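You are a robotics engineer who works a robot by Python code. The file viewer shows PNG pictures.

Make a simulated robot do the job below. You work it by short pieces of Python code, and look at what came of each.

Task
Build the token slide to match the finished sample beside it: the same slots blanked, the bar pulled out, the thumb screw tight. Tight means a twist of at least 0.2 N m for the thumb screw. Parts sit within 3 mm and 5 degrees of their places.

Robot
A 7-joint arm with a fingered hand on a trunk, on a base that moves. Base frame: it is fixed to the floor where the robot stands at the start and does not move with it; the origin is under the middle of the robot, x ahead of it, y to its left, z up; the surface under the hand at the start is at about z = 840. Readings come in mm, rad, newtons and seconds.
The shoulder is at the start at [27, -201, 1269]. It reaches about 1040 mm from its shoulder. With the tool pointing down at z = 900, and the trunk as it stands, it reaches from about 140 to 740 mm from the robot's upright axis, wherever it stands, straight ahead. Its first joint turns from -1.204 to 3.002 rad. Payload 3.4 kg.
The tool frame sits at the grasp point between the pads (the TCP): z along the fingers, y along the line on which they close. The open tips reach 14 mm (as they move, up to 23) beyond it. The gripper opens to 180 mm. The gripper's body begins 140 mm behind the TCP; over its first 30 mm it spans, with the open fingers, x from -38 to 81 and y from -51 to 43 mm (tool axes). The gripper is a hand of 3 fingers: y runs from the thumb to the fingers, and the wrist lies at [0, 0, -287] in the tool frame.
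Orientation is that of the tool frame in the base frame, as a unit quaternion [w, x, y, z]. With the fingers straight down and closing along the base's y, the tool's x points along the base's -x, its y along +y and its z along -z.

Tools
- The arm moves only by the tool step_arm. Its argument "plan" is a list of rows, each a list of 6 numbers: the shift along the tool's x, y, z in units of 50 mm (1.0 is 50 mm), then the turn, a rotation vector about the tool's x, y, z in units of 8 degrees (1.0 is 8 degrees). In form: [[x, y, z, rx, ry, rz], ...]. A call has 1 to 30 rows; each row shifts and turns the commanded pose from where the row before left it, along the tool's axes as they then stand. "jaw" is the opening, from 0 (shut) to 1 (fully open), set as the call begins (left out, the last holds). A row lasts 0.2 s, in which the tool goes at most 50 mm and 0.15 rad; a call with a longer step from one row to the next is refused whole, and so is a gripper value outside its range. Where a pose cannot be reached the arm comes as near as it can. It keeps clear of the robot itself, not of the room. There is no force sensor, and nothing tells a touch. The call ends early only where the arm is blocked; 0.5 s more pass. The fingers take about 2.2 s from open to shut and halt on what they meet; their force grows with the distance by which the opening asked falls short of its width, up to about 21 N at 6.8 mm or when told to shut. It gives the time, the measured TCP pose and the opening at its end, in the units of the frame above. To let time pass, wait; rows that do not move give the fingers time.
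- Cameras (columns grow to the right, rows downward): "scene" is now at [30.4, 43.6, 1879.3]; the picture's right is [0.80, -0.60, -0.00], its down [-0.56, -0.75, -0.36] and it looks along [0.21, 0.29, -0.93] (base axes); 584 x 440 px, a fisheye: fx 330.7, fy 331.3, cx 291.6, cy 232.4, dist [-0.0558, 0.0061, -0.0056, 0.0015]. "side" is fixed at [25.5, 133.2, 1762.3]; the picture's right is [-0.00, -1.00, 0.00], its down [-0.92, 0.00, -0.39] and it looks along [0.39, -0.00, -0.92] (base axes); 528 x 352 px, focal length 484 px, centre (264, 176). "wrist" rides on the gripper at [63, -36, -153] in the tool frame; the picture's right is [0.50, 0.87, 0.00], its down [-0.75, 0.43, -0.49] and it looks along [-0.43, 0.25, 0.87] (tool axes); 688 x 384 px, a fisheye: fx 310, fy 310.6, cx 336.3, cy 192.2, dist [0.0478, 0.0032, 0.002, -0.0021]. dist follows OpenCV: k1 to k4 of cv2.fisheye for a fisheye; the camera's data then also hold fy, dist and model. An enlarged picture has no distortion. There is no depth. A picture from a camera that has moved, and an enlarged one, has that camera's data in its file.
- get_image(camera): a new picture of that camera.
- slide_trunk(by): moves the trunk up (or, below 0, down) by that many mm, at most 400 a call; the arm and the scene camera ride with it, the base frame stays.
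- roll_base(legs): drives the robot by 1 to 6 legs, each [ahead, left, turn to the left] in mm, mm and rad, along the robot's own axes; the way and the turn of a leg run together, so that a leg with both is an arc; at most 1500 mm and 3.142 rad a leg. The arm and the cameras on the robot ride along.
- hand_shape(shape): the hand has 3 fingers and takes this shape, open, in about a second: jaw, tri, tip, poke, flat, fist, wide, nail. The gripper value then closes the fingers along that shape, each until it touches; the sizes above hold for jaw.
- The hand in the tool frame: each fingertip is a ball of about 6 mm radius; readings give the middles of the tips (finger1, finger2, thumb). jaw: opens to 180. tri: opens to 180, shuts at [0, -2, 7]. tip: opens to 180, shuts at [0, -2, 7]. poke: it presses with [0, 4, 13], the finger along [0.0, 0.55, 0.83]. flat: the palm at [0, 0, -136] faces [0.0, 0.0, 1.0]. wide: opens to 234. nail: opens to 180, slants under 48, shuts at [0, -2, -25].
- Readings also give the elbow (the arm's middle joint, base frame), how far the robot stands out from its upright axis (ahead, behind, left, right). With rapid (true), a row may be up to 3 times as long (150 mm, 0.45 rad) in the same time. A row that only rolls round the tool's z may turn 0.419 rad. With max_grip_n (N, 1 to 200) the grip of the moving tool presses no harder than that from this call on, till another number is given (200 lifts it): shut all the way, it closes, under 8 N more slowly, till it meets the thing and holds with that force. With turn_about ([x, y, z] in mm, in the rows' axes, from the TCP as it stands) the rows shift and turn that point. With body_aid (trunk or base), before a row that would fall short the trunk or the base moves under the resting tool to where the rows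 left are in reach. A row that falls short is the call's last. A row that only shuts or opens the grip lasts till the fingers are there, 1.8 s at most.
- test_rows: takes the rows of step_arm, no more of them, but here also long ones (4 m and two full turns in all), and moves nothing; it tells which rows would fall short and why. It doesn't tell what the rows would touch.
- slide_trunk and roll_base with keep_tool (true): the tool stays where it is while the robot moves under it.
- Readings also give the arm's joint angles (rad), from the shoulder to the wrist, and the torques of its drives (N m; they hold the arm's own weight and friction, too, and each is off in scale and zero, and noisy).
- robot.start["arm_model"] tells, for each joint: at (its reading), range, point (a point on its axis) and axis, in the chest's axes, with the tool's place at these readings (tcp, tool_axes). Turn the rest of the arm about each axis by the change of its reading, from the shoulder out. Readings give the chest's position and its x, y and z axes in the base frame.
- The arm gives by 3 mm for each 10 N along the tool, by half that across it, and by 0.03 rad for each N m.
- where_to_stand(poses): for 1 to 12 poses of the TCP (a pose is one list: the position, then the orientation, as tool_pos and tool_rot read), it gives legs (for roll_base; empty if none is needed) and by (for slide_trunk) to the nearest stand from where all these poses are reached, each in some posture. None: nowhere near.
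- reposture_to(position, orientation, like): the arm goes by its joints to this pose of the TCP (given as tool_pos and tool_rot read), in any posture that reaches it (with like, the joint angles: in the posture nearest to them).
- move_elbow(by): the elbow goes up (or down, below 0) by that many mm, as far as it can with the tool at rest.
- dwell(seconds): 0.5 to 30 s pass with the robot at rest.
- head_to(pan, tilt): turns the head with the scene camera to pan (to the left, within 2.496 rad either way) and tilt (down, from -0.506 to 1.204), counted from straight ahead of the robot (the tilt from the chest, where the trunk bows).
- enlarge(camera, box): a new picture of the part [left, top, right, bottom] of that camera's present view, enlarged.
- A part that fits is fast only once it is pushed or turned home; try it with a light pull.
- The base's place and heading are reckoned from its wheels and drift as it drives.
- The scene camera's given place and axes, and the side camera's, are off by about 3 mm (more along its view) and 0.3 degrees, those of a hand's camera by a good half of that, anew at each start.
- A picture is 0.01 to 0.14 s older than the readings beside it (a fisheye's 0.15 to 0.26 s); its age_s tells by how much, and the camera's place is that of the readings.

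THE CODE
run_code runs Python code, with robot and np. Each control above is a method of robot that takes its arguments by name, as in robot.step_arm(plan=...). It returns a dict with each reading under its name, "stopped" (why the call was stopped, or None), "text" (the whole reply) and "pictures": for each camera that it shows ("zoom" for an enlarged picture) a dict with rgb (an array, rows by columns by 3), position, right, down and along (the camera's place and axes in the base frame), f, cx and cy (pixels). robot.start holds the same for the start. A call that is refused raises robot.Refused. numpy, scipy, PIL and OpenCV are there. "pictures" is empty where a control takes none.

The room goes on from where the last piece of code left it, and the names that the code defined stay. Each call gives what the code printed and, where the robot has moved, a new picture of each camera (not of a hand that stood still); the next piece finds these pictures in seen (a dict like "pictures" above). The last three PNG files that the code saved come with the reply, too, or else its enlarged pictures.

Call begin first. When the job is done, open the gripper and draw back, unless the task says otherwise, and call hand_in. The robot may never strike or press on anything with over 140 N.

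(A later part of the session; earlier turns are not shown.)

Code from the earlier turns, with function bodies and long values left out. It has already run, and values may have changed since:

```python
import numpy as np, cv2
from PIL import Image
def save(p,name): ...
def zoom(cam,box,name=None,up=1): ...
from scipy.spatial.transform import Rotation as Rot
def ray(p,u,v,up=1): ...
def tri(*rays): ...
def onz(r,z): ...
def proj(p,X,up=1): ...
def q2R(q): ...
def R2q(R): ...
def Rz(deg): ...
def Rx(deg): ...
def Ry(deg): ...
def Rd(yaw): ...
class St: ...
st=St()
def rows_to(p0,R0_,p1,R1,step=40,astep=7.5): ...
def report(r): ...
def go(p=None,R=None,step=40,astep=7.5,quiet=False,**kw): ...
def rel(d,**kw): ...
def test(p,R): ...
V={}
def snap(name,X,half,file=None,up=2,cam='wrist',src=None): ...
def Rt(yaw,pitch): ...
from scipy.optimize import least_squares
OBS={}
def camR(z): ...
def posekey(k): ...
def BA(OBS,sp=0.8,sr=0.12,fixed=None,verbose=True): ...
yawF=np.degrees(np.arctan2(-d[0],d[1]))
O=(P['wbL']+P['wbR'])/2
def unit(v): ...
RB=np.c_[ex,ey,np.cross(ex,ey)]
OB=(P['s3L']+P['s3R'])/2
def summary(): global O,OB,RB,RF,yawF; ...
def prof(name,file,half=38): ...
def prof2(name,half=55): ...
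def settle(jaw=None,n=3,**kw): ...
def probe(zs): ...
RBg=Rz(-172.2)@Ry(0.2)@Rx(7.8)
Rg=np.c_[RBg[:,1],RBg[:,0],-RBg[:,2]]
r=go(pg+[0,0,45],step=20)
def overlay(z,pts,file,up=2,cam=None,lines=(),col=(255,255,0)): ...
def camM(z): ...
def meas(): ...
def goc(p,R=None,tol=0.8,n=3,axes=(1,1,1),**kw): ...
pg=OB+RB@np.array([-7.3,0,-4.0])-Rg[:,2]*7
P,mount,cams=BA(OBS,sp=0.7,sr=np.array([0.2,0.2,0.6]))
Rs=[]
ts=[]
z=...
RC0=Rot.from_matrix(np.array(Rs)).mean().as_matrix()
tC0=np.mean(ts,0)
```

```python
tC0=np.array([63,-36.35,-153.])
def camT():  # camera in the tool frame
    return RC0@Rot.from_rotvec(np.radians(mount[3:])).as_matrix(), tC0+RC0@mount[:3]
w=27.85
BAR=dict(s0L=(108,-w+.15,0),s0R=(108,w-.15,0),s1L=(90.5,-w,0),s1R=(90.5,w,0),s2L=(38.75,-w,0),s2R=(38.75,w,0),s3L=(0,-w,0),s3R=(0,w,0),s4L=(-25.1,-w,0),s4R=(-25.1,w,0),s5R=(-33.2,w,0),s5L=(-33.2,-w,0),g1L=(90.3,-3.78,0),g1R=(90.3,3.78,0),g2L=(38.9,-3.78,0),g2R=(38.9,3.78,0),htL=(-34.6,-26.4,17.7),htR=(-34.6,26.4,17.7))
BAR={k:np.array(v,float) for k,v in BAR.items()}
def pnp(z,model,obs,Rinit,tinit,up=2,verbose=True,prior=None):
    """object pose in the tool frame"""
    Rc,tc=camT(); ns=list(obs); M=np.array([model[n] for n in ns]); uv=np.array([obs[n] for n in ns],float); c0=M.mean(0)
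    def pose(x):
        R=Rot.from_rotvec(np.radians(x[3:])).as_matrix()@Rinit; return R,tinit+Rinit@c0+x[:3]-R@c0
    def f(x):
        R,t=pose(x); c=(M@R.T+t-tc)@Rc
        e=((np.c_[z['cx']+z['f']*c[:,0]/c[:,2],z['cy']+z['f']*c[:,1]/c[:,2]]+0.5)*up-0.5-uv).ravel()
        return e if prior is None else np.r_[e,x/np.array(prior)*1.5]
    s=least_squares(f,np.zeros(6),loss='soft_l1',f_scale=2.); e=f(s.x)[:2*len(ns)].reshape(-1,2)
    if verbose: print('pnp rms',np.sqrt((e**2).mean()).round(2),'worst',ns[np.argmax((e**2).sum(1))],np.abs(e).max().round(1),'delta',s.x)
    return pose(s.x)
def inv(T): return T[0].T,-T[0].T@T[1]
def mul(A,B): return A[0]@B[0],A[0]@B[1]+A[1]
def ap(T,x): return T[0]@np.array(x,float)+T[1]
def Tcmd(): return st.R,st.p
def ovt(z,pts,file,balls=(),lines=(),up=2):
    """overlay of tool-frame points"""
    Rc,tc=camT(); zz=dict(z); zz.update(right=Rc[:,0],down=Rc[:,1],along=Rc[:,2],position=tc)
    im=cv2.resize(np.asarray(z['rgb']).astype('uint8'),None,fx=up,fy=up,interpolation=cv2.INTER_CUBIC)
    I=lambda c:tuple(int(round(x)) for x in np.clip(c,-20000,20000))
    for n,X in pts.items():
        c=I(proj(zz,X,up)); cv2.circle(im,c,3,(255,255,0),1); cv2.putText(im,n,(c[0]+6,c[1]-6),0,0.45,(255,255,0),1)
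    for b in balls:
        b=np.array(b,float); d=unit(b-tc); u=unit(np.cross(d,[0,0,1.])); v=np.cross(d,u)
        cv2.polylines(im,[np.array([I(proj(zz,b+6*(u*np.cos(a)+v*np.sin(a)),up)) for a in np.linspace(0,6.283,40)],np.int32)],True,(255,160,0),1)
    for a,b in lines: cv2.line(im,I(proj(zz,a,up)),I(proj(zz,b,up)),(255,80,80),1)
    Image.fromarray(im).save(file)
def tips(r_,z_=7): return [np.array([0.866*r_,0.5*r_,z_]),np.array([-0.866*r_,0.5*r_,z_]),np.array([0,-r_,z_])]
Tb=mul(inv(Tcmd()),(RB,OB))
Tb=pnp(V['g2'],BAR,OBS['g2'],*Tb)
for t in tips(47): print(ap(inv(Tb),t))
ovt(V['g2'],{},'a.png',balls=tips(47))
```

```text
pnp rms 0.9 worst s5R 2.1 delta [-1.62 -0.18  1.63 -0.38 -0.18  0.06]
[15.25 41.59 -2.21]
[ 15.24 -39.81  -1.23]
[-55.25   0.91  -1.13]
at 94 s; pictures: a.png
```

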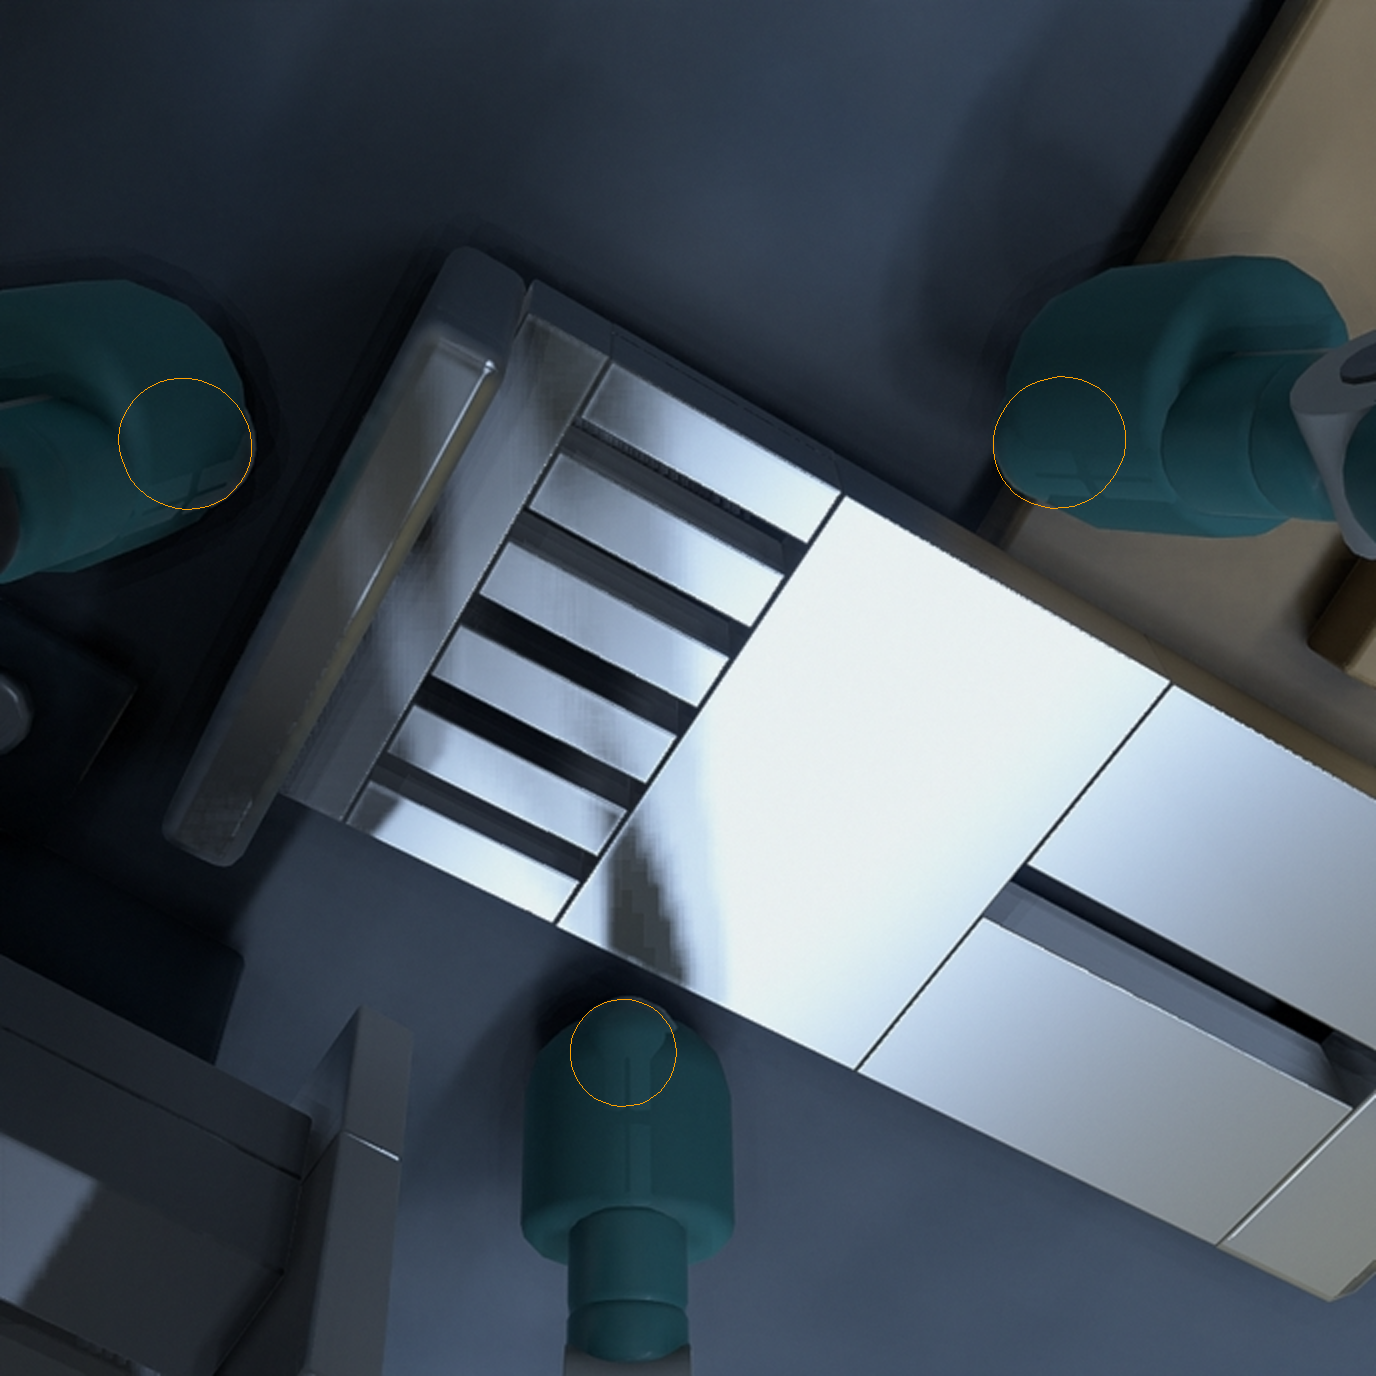

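```python
def rezoom(z0,name=None,file=None,up=2):
    z=zoom('wrist',z0['box'],file,up); z['box']=z0['box']; z['cmd']=(st.p.copy(),st.R.copy()); z['meas']=meas()
    if name: V[name]=z
    return z
_zoom=zoom
def zoom(cam,box,name=None,up=1):
    z=_zoom(cam,box,name,up); z['box']=list(box); return z
def gray(z):
    g=cv2.cvtColor(np.asarray(z['rgb']).astype('uint8'),cv2.COLOR_RGB2GRAY).astype(np.float32)
    g=np.log(cv2.GaussianBlur(g,(0,0),0.8)+10); return g-cv2.GaussianBlur(g,(0,0),8)
def track(zA,obs,zB,guess=None,half=11,search=22,minscore=0.75):
    A=gray(zA);B=gray(zB);out={}
    s=zB['f']/zA['f']
    for n,(u,v) in obs.items():
        a=np.array([(u+.5)/2-.5,(v+.5)/2-.5])
        b=(a-[zA['cx'],zA['cy']])*s+[zB['cx'],zB['cy']] if guess is None else (np.array(guess[n])+.5)/2-.5
        if min(*a,*b)<half or max(*a,*b)>688-half: continue
        M=np.array([[1/s,0,a[0]-half/s],[0,1/s,a[1]-half/s]])
        T=cv2.warpAffine(A,M,(2*half+1,2*half+1),flags=cv2.INTER_LINEAR|cv2.WARP_INVERSE_MAP,borderMode=cv2.BORDER_REPLICATE)
        Wn=cv2.getRectSubPix(B,(2*(half+search)+1,)*2,(float(b[0]),float(b[1])))
        c=cv2.matchTemplate(Wn,T,cv2.TM_CCOEFF_NORMED); iy,ix=np.unravel_index(c.argmax(),c.shape)
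        if c.max()<minscore or not(0<ix<2*search and 0<iy<2*search): continue
        dx=0.5*(c[iy,ix-1]-c[iy,ix+1])/(c[iy,ix-1]-2*c[iy,ix]+c[iy,ix+1]); dy=0.5*(c[iy-1,ix]-c[iy+1,ix])/(c[iy-1,ix]-2*c[iy,ix]+c[iy+1,ix])
        out[n]=tuple((b+[ix+dx-search,iy+dy-search]+.5)*2-.5)
    return out
def check(zref,oref,model,T,name=None,z=None):
    z=z or snap(name or 'tmp',OB+RB@[0,0,0],110); o=track(zref,oref,z); T=pnp(z,model,o,*T); return T,o,z
for dz in (-1.5,+1.5,+1.5,+1.5,-1.5,-1.5,-1.5):
    r=go(st.p+[0,0,dz],quiet=True)
    T,o,z=check(V['g2'],OBS['g2'],BAR,Tb)
    print(dz,len(o),[ap(inv(T),t) for t in tips(47)],np.array(r['joint torques'])[:4])
```

```text
pnp rms 0.92 worst s5R 2.2 delta [ 0.57  0.3  -1.68  0.06  0.28  0.05]
-1.5 11 [array([14.9 , 40.98, -4.09]), array([ 14.97, -40.41,  -2.71]), array([-55.56,   0.23,  -2.89])] [21.96 -1.18  6.   -0.02]
pnp rms 0.92 worst s5R 2.0 delta [ 0.65 -0.15 -1.67 -0.04  0.61  0.03]
1.5 10 [array([15.35, 40.88, -4.31]), array([ 15.4 , -40.51,  -2.46]), array([-55.12,   0.16,  -2.75])] [22.57 -0.98  6.74  0.18]
pnp rms 0.95 worst s5R 2.2 delta [-0.02 -0.38 -1.11  0.09  0.42  0.04]
1.5 11 [array([15.59, 41.57, -3.64]), array([ 15.65, -39.82,  -2.08]), array([-54.88,   0.84,  -2.39])] [24.3  -1.66  7.45  0.27]
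pnp rms 0.91 worst s5R 2.2 delta [-0.68  0.1  -0.52 -0.04  0.34  0.01]
1.5 10 [array([15.14, 42.25, -2.99]), array([ 15.15, -39.14,  -1.52]), array([-55.36,   1.56,  -1.61])] [23.94 -3.12  7.75  1.07]
pnp rms 0.91 worst s5R 2.4 delta [ 0.15 -0.22 -0.57  0.04  0.18  0.05]
-1.5 11 [array([15.43, 41.42, -2.91]), array([ 15.5 , -39.97,  -1.68]), array([-55.04,   0.67,  -1.75])] [22.86 -1.15  7.14  0.17]
pnp rms 0.88 worst s5R 2.0 delta [ 0.22 -0.16 -0.89  0.06  0.19  0.04]
-1.5 11 [array([15.37, 41.34, -3.25]), array([ 15.43, -40.05,  -2.  ]), array([-55.1 ,   0.61,  -2.11])] [22.36 -2.38  6.98  0.49]
pnp rms 0.94 worst s5R 2.1 delta [ 0.51 -0.12 -1.03  0.03  0.22  0.03]
-1.5 11 [array([15.34, 41.06, -3.4 ]), array([ 15.37, -40.34,  -2.11]), array([-55.14,   0.34,  -2.2 ])] [21.74 -0.94  6.46  0.42]
at 97 s; pictures: scene, wrist, side, 186_zoom.png, 189_zoom.png, 192_zoom.png
```

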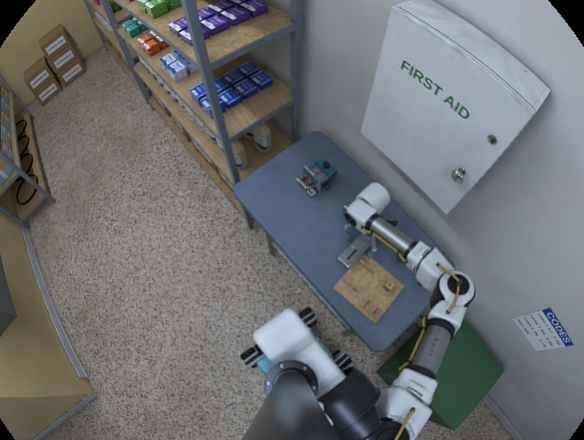

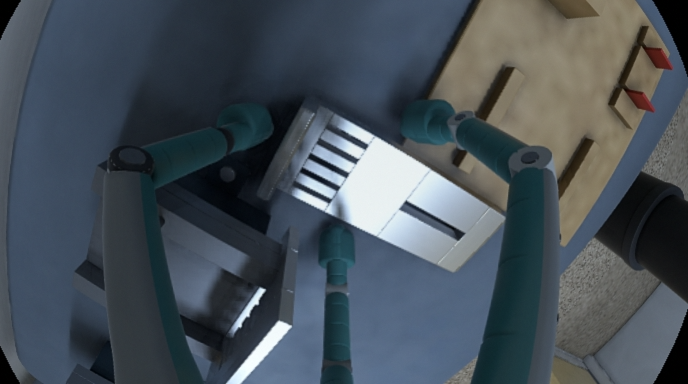

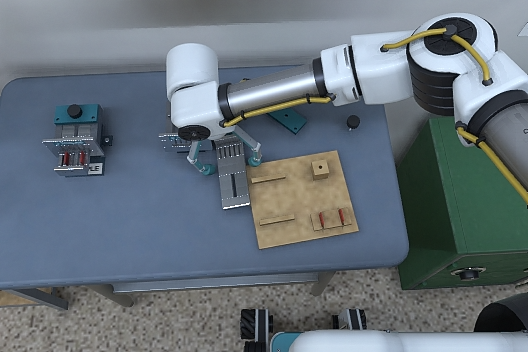

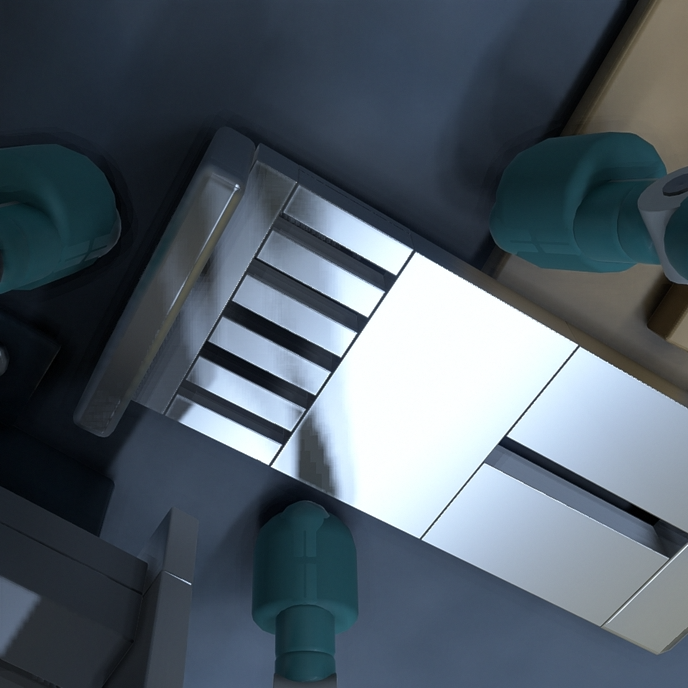

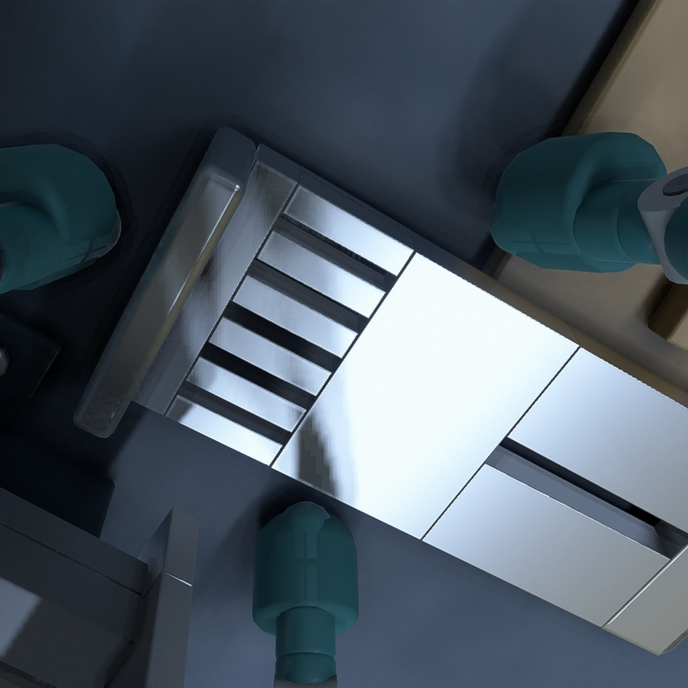

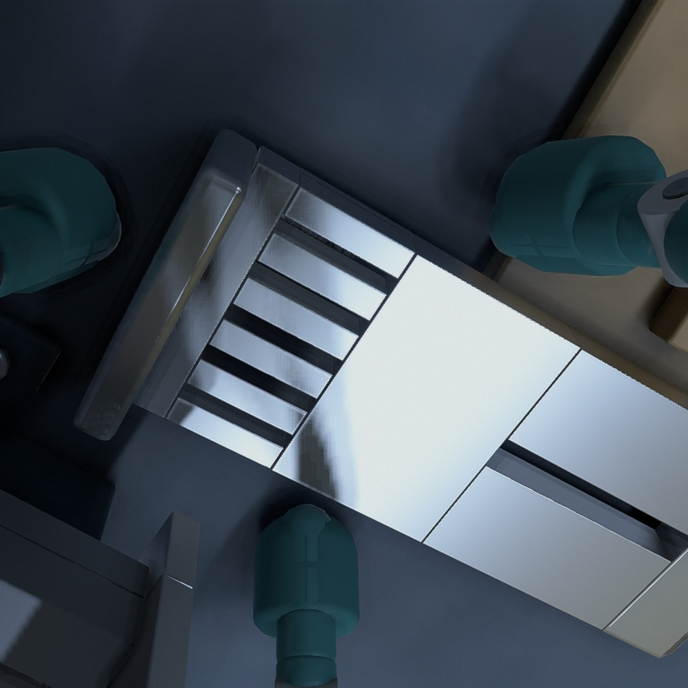

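```python
def wait(s=0.6):
    st.last=robot.dwell(seconds=s); return st.last
def blank_out():
    Image.new('RGB',(8,8)).save('a.png')
for dz in (0,0,+2,+2,+2,-2,-2,-2,-1.5):
    if dz: r=go(st.p+[0,0,dz],quiet=True)
    r=wait(0.8)
    z=rezoom(V['tmp']); o=track(V['g2'],OBS['g2'],z); T=pnp(z,BAR,o,*Tb,verbose=False)
    print(dz,round(st.p[2],1),r['tool_pos'],len(o),[ap(inv(T),t) for t in tips(47)],np.array(r['joint torques'])[:4])
blank_out()
```

```text
0 856.7 [460.7, 203.4, 859.1] 11 [array([15.78, 40.93, -3.95]), array([ 15.8 , -40.45,  -2.34]), array([-54.71,   0.24,  -2.63])] [22.01 -0.98  6.36  0.26]
0 856.7 [460.8, 203.3, 859.2] 11 [array([15.72, 41.04, -3.94]), array([ 15.72, -40.35,  -2.34]), array([-54.78,   0.36,  -2.65])] [21.4  -1.17  6.74 -0.23]
2 858.7 [461.1, 202.2, 860.9] 11 [array([15.12, 41.35, -3.09]), array([ 15.1 , -40.04,  -1.69]), array([-55.39,   0.68,  -1.85])] [22.94 -2.32  8.33  0.83]
2 860.7 [461.3, 202.7, 860.4] 11 [array([15.59, 42.06, -2.53]), array([ 15.51, -39.34,  -1.51]), array([-54.95,   1.44,  -1.47])] [23.4  -2.38  7.62  0.77]
2 862.7 [461.2, 202.8, 862.0] 11 [array([15.43, 42.43, -0.88]), array([ 15.37, -38.97,   0.18]), array([-55.1 ,   1.79,   0.33])] [24.67 -2.22  8.61  0.06]
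-2 860.7 [461.9, 202.8, 860.8] 11 [array([15.15, 41.88, -2.53]), array([ 15.13, -39.52,  -1.54]), array([-55.36,   1.2 ,  -1.42])] [23.89 -2.06  8.67  1.06]
-2 858.7 [462.1, 202.5, 859.9] 11 [array([15.27, 41.33, -3.56]), array([ 15.28, -40.06,  -2.07]), array([-55.22,   0.64,  -2.3 ])] [22.05 -0.71  6.87  0.44]
-2 856.7 [462.7, 202.6, 859.8] 11 [array([14.6 , 41.16, -4.12]), array([ 14.67, -40.23,  -2.45]), array([-55.86,   0.41,  -2.87])] [21.19 -1.29  6.09  0.58]
-1.5 855.2 [462.7, 202.3, 859.1] 11 [array([14.59, 41.35, -4.52]), array([ 14.77, -40.03,  -2.5 ]), array([-55.82,   0.51,  -3.14])] [19.79 -2.63  5.68  0.05]
at 109 s; pictures: scene, wrist, side, a.png
```

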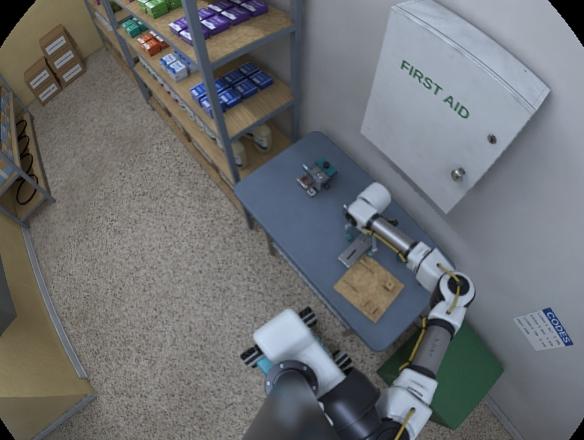

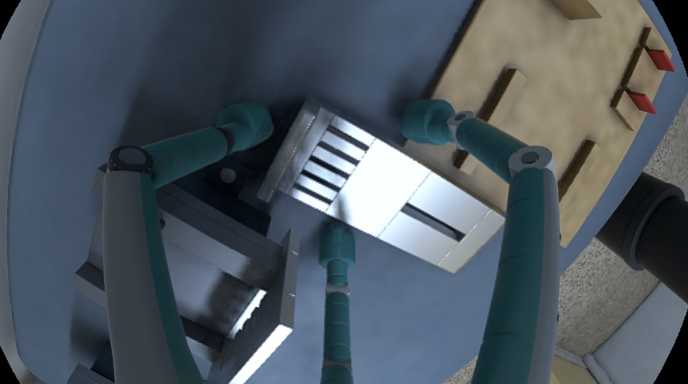

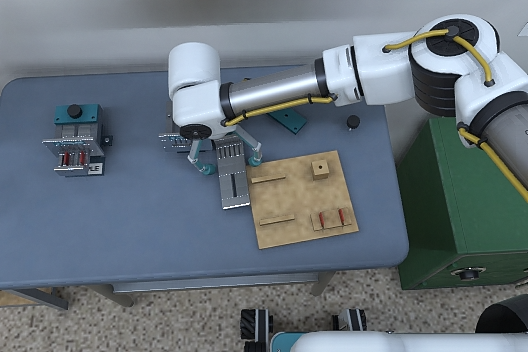

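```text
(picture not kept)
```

```python
go(st.p+[0,0,3.0],quiet=True)
r=settle(0.38,4); print(r['gripper_width'],r['fingertips'])
r=settle(0.0,8); wait(); r=st.last; print(r['gripper_width'],r['fingertips'],r['tool_pos'],r['joint torques'])
z=rezoom(V['tmp'],'g3'); o=track(V['g2'],OBS['g2'],z); T=pnp(z,BAR,o,*Tb)
print(len(o),[ap(inv(T),t) for t in r['fingertips']])
ovt(z,{n:ap(T,BAR[n]) for n in BAR},'a.png',balls=r['fingertips'])
```

```text
67.3 [[37.1, 21.6, 6.9], [-34.1, 18.5, 6.9], [0.5, -40.9, 7.2]]
55.9 [[30.7, 16.3, 6.9], [-31.2, 16.7, 6.3], [0.1, -28.3, 4.6]] [462.8, 201.8, 858.1] [23.04, -2.79, 7.36, 1.04, -0.54, -0.44, -0.17]
pnp rms 19.29 worst s3L 44.9 delta [ 0.34  0.31 -1.65 -1.46  2.88  0.66]
6 [array([ 7.26, 30.83, -4.71]), array([  8.45, -30.9 ,  -0.29]), array([-36.86,  -0.02,   1.01])]
at 114 s; pictures: scene, wrist, side, a.png
```

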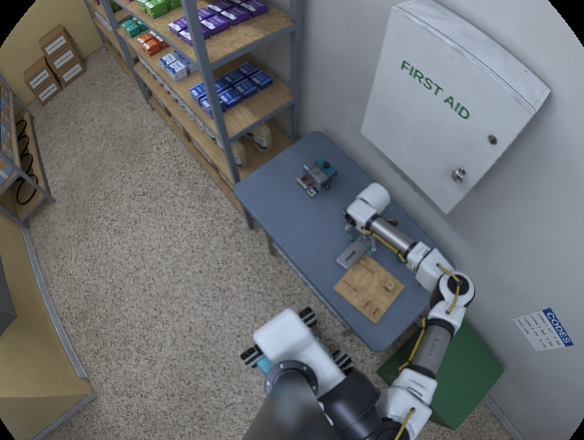

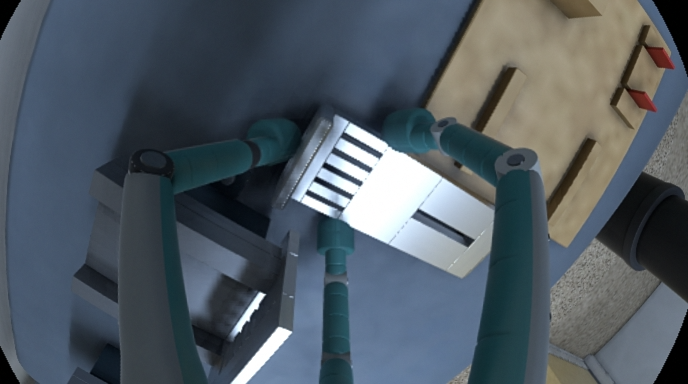

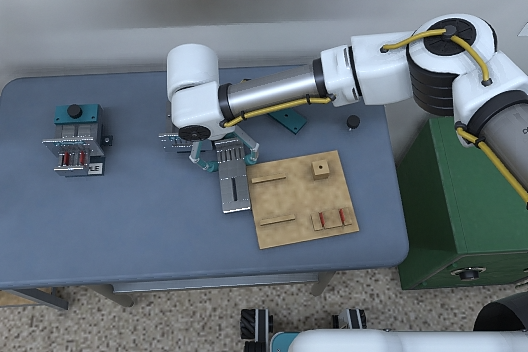

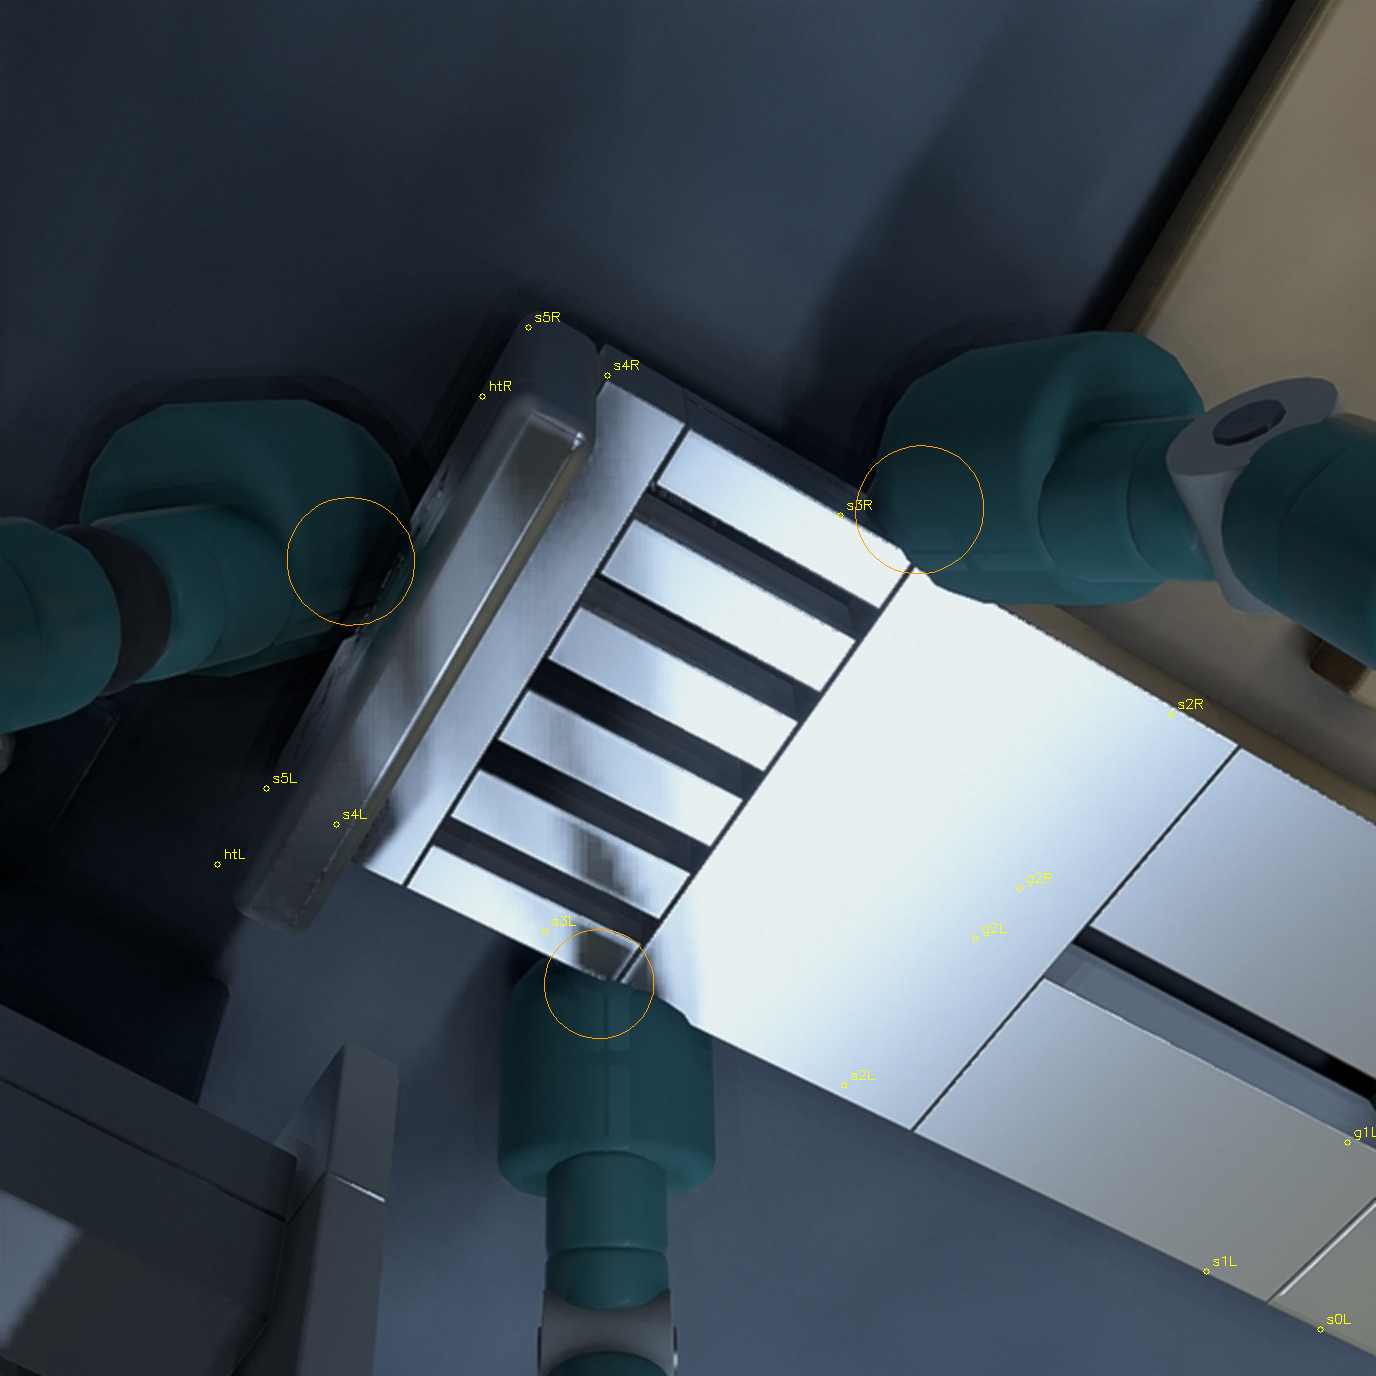

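```python
o3=dict(s5R=(606,381),s4R=(687,427),s3R=(913,567),s2R=(1240,747),s4L=(405,886),s3L=(621,982),s2L=(912,1131),s1L=(1268,1301),g2R=(1088,927),g2L=(1044,978),htR=(580,438))
T=pnp(V['g3'],BAR,o3,*Tb)
print([ap(inv(T),t) for t in r['fingertips']])
Tw=mul(meas()[::-1],T); print(Tw[1],Rot.from_matrix(Tw[0]).as_euler('ZYX',degrees=True))
r=wait(2); print(r['fingertips'],r['gripper_width'])
z=rezoom(V['g3'],'g4'); o=track(V['g3'],o3,z); T=pnp(z,BAR,o,*T); print([ap(inv(T),t) for t in r['fingertips']])
snap('t2',[445,200,855],30,'a.png',cam='side')
```

```text
pnp rms 3.34 worst htR 10.4 delta [ 0.54  8.79 -3.25  0.09 -0.35  0.24]
[array([-0.88, 31.01, -4.94]), array([ -0.22, -30.89,  -3.98]), array([-45.33,   0.24,  -2.16])]
[445.95 199.53 855.86] [-172.47   -0.09    8.32]
[[31.4, 18.1, 7.6], [-30.6, 19.2, 5.4], [-0.1, -27.4, 5.9]] 55.9
pnp rms 3.36 worst htR 10.7 delta [ 0.29  0.46  0.04 -0.01  0.11 -0.42]
[array([ 0.67, 31.48, -5.68]), array([  1.59, -30.5 ,  -2.99]), array([-44.92,   0.14,  -3.41])]
at 116 s; pictures: scene, wrist, side, a.png
```

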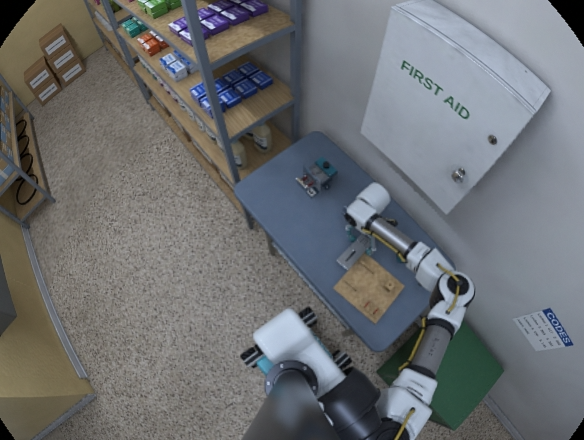

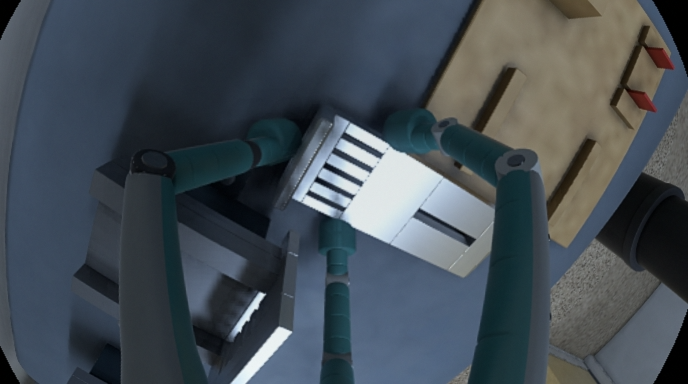

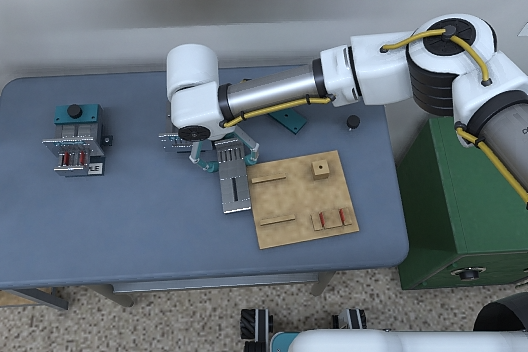

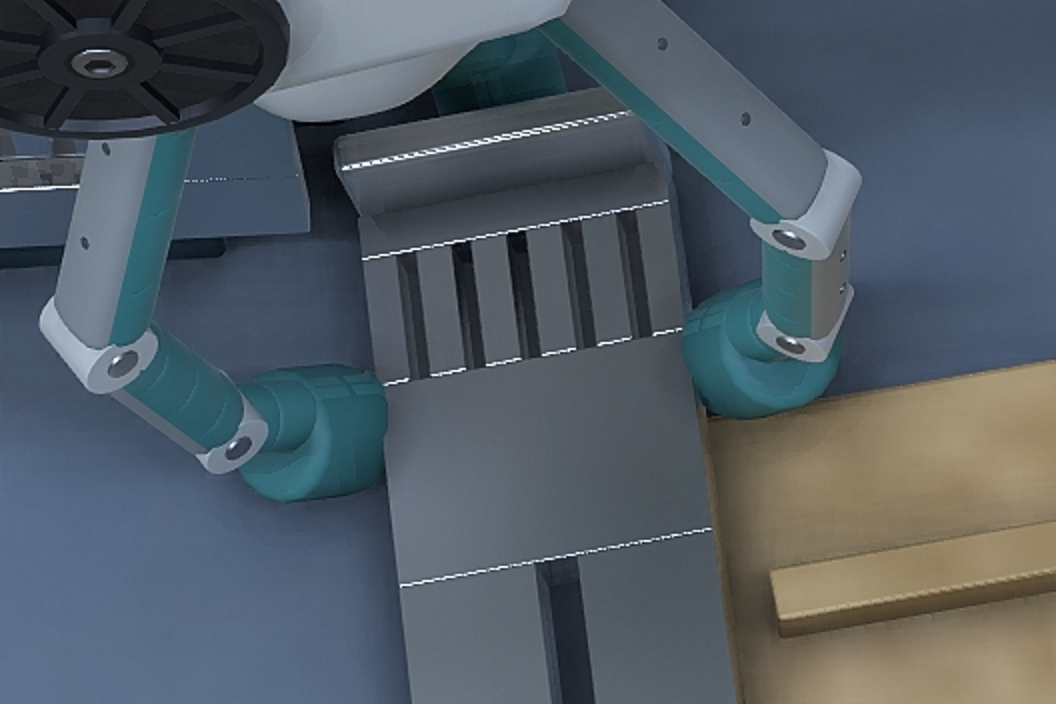

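```python
o3.pop('htR')
T=pnp(V['g3'],BAR,o3,*T)
def guess_uv(z,T,model,names,up=2):
    Rc,tc=camT(); zz=dict(z); zz.update(right=Rc[:,0],down=Rc[:,1],along=Rc[:,2],position=tc)
    return {n:tuple(proj(zz,ap(T,model[n]),up)) for n in names}
def showT(T): print('obj in tool: t',T[1],'euler',Rot.from_matrix(T[0]).as_euler('ZYX',degrees=True))
showT(T)
go(st.p+[0,-1,17],step=4); r=wait(1); print(r['fingertips'],r['gripper_width'],r['joint torques'])
z=zoom('wrist',[270,90,520,300]); V['g5']=z
ovt(z,{n:ap(T,BAR[n]) for n in BAR},'a.png',balls=r['fingertips'])
snap('t2',[425,200,865],40,'b.png',cam='side')
```

```text
pnp rms 2.44 worst s3L 6.8 delta [-0.3  -0.47 -0.21  0.27  0.09  0.43]
obj in tool: t [-0.31 17.02  1.89] euler [  90.25    0.13 -179.45]
t 117.8 cmd [462.04 202.82 875.24] meas-cmd [ 0.66 -1.02 -1.24] rot err deg [-0.15 -0.41  0.13] w 56.0 stop None
[[31.4, 18.1, 7.6], [-30.6, 19.7, 5.4], [-0.1, -27.4, 5.9]] 56.2 [25.39, -2.83, 8.54, 0.97, -1.02, -0.06, 0.0]
at 119 s; pictures: scene, wrist, side, a.png, b.png
```

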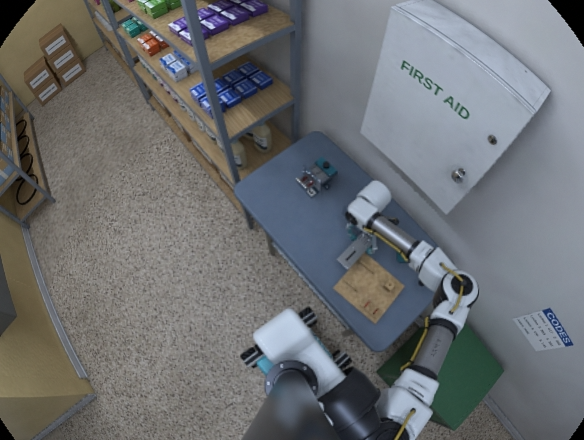

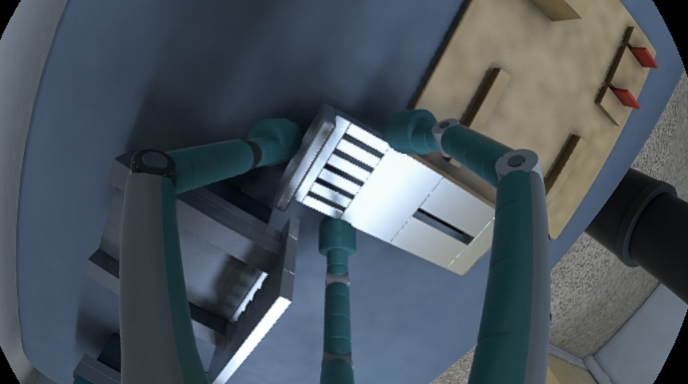

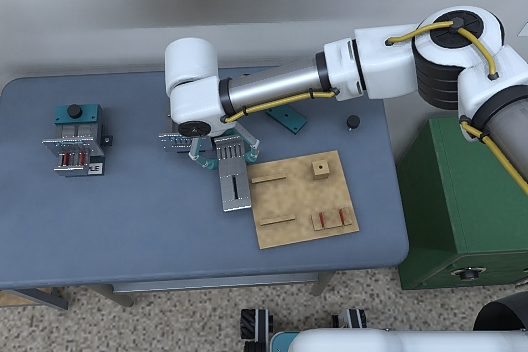

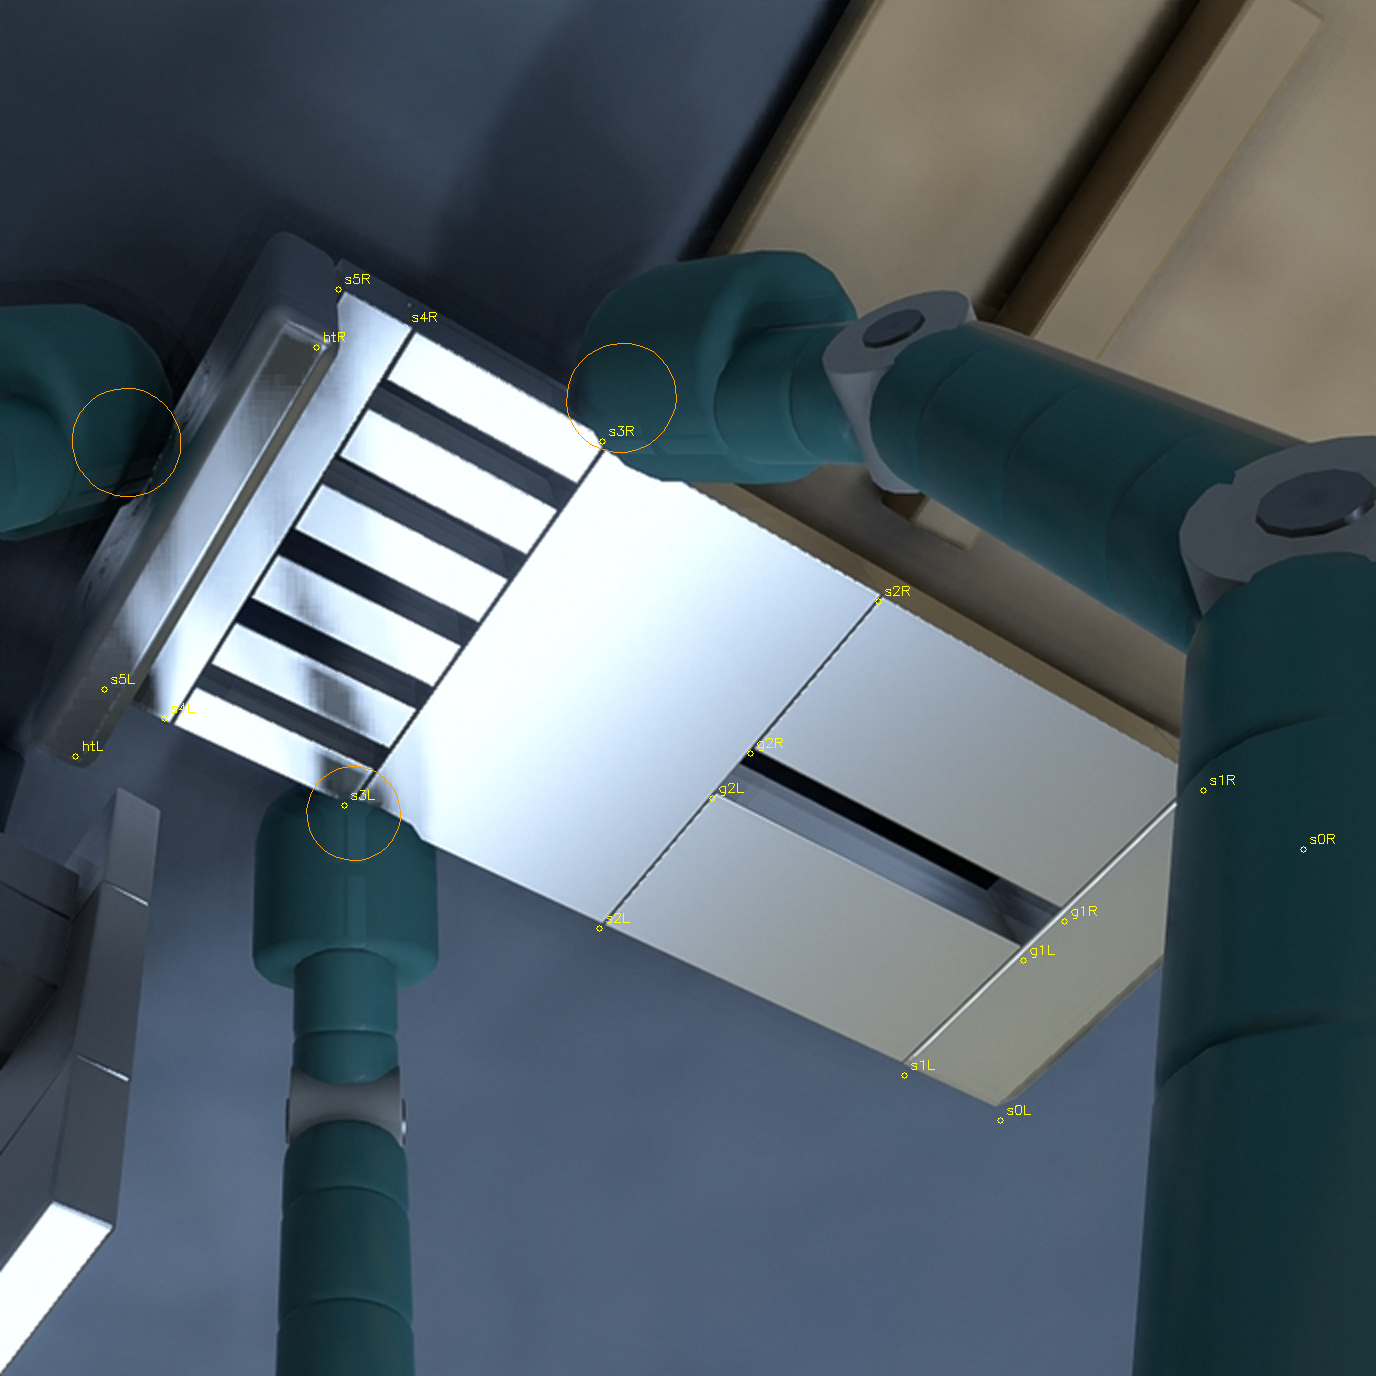

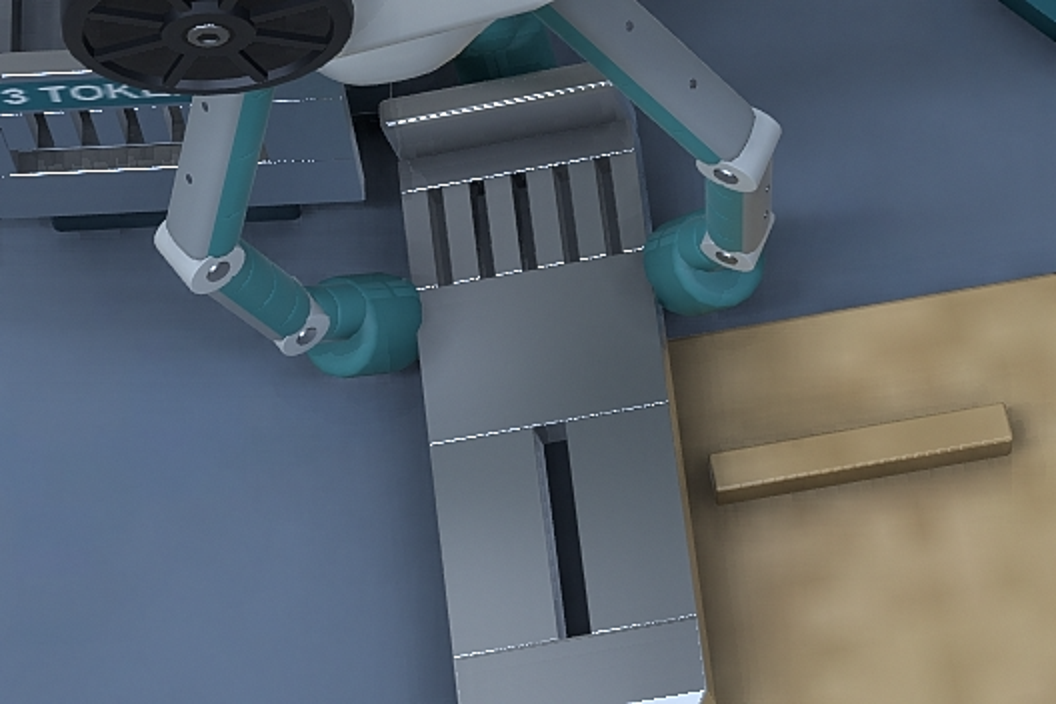

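```python
go(st.p+[-12,-8,15],step=6,quiet=True)
go([400,195,930],Rd(97.8),step=12,astep=2,quiet=True)
go([350,215,985],step=15,quiet=True)
go(R=Rd(5),astep=5,quiet=True)
go(R=Rd(yawF-90),astep=5,quiet=True)
r=wait(); print(r['gripper_width'],r['fingertips'],r['joint angles'])
pre=O+RF@np.array([-146,0,14.3])
go([pre[0],pre[1],985],step=15,quiet=True)
go(pre+[0,0,2],step=12); r=wait(1); print(r['gripper_width'],r['fingertips'],r['joint angles'])
z=zoom('wrist',[270,90,520,300],'a.png',2); V['i1']=z
snap('i1s',O+RF@[-30,0,10],35,'b.png',cam='side')
```

```text
54.4 [[31.4, 18.1, 7.6], [-30.6, 19.7, 5.4], [-0.1, -27.4, 5.9]] [1.267, -0.047, -1.602, 1.901, 1.278, -1.656, 1.876]
t 136.4 cmd [312.51 276.31 911.42] meas-cmd [ 1.39 -2.81  1.48] rot err deg [-0.16 -0.17  0.21] w 54.6 stop None
54.6 [[31.4, 18.1, 7.6], [-30.6, 19.7, 5.4], [-0.1, -27.4, 5.9]] [1.164, -0.211, -1.742, 1.717, 1.161, -1.559, 1.901]
at 137 s; pictures: scene, wrist, side, a.png, b.png
```

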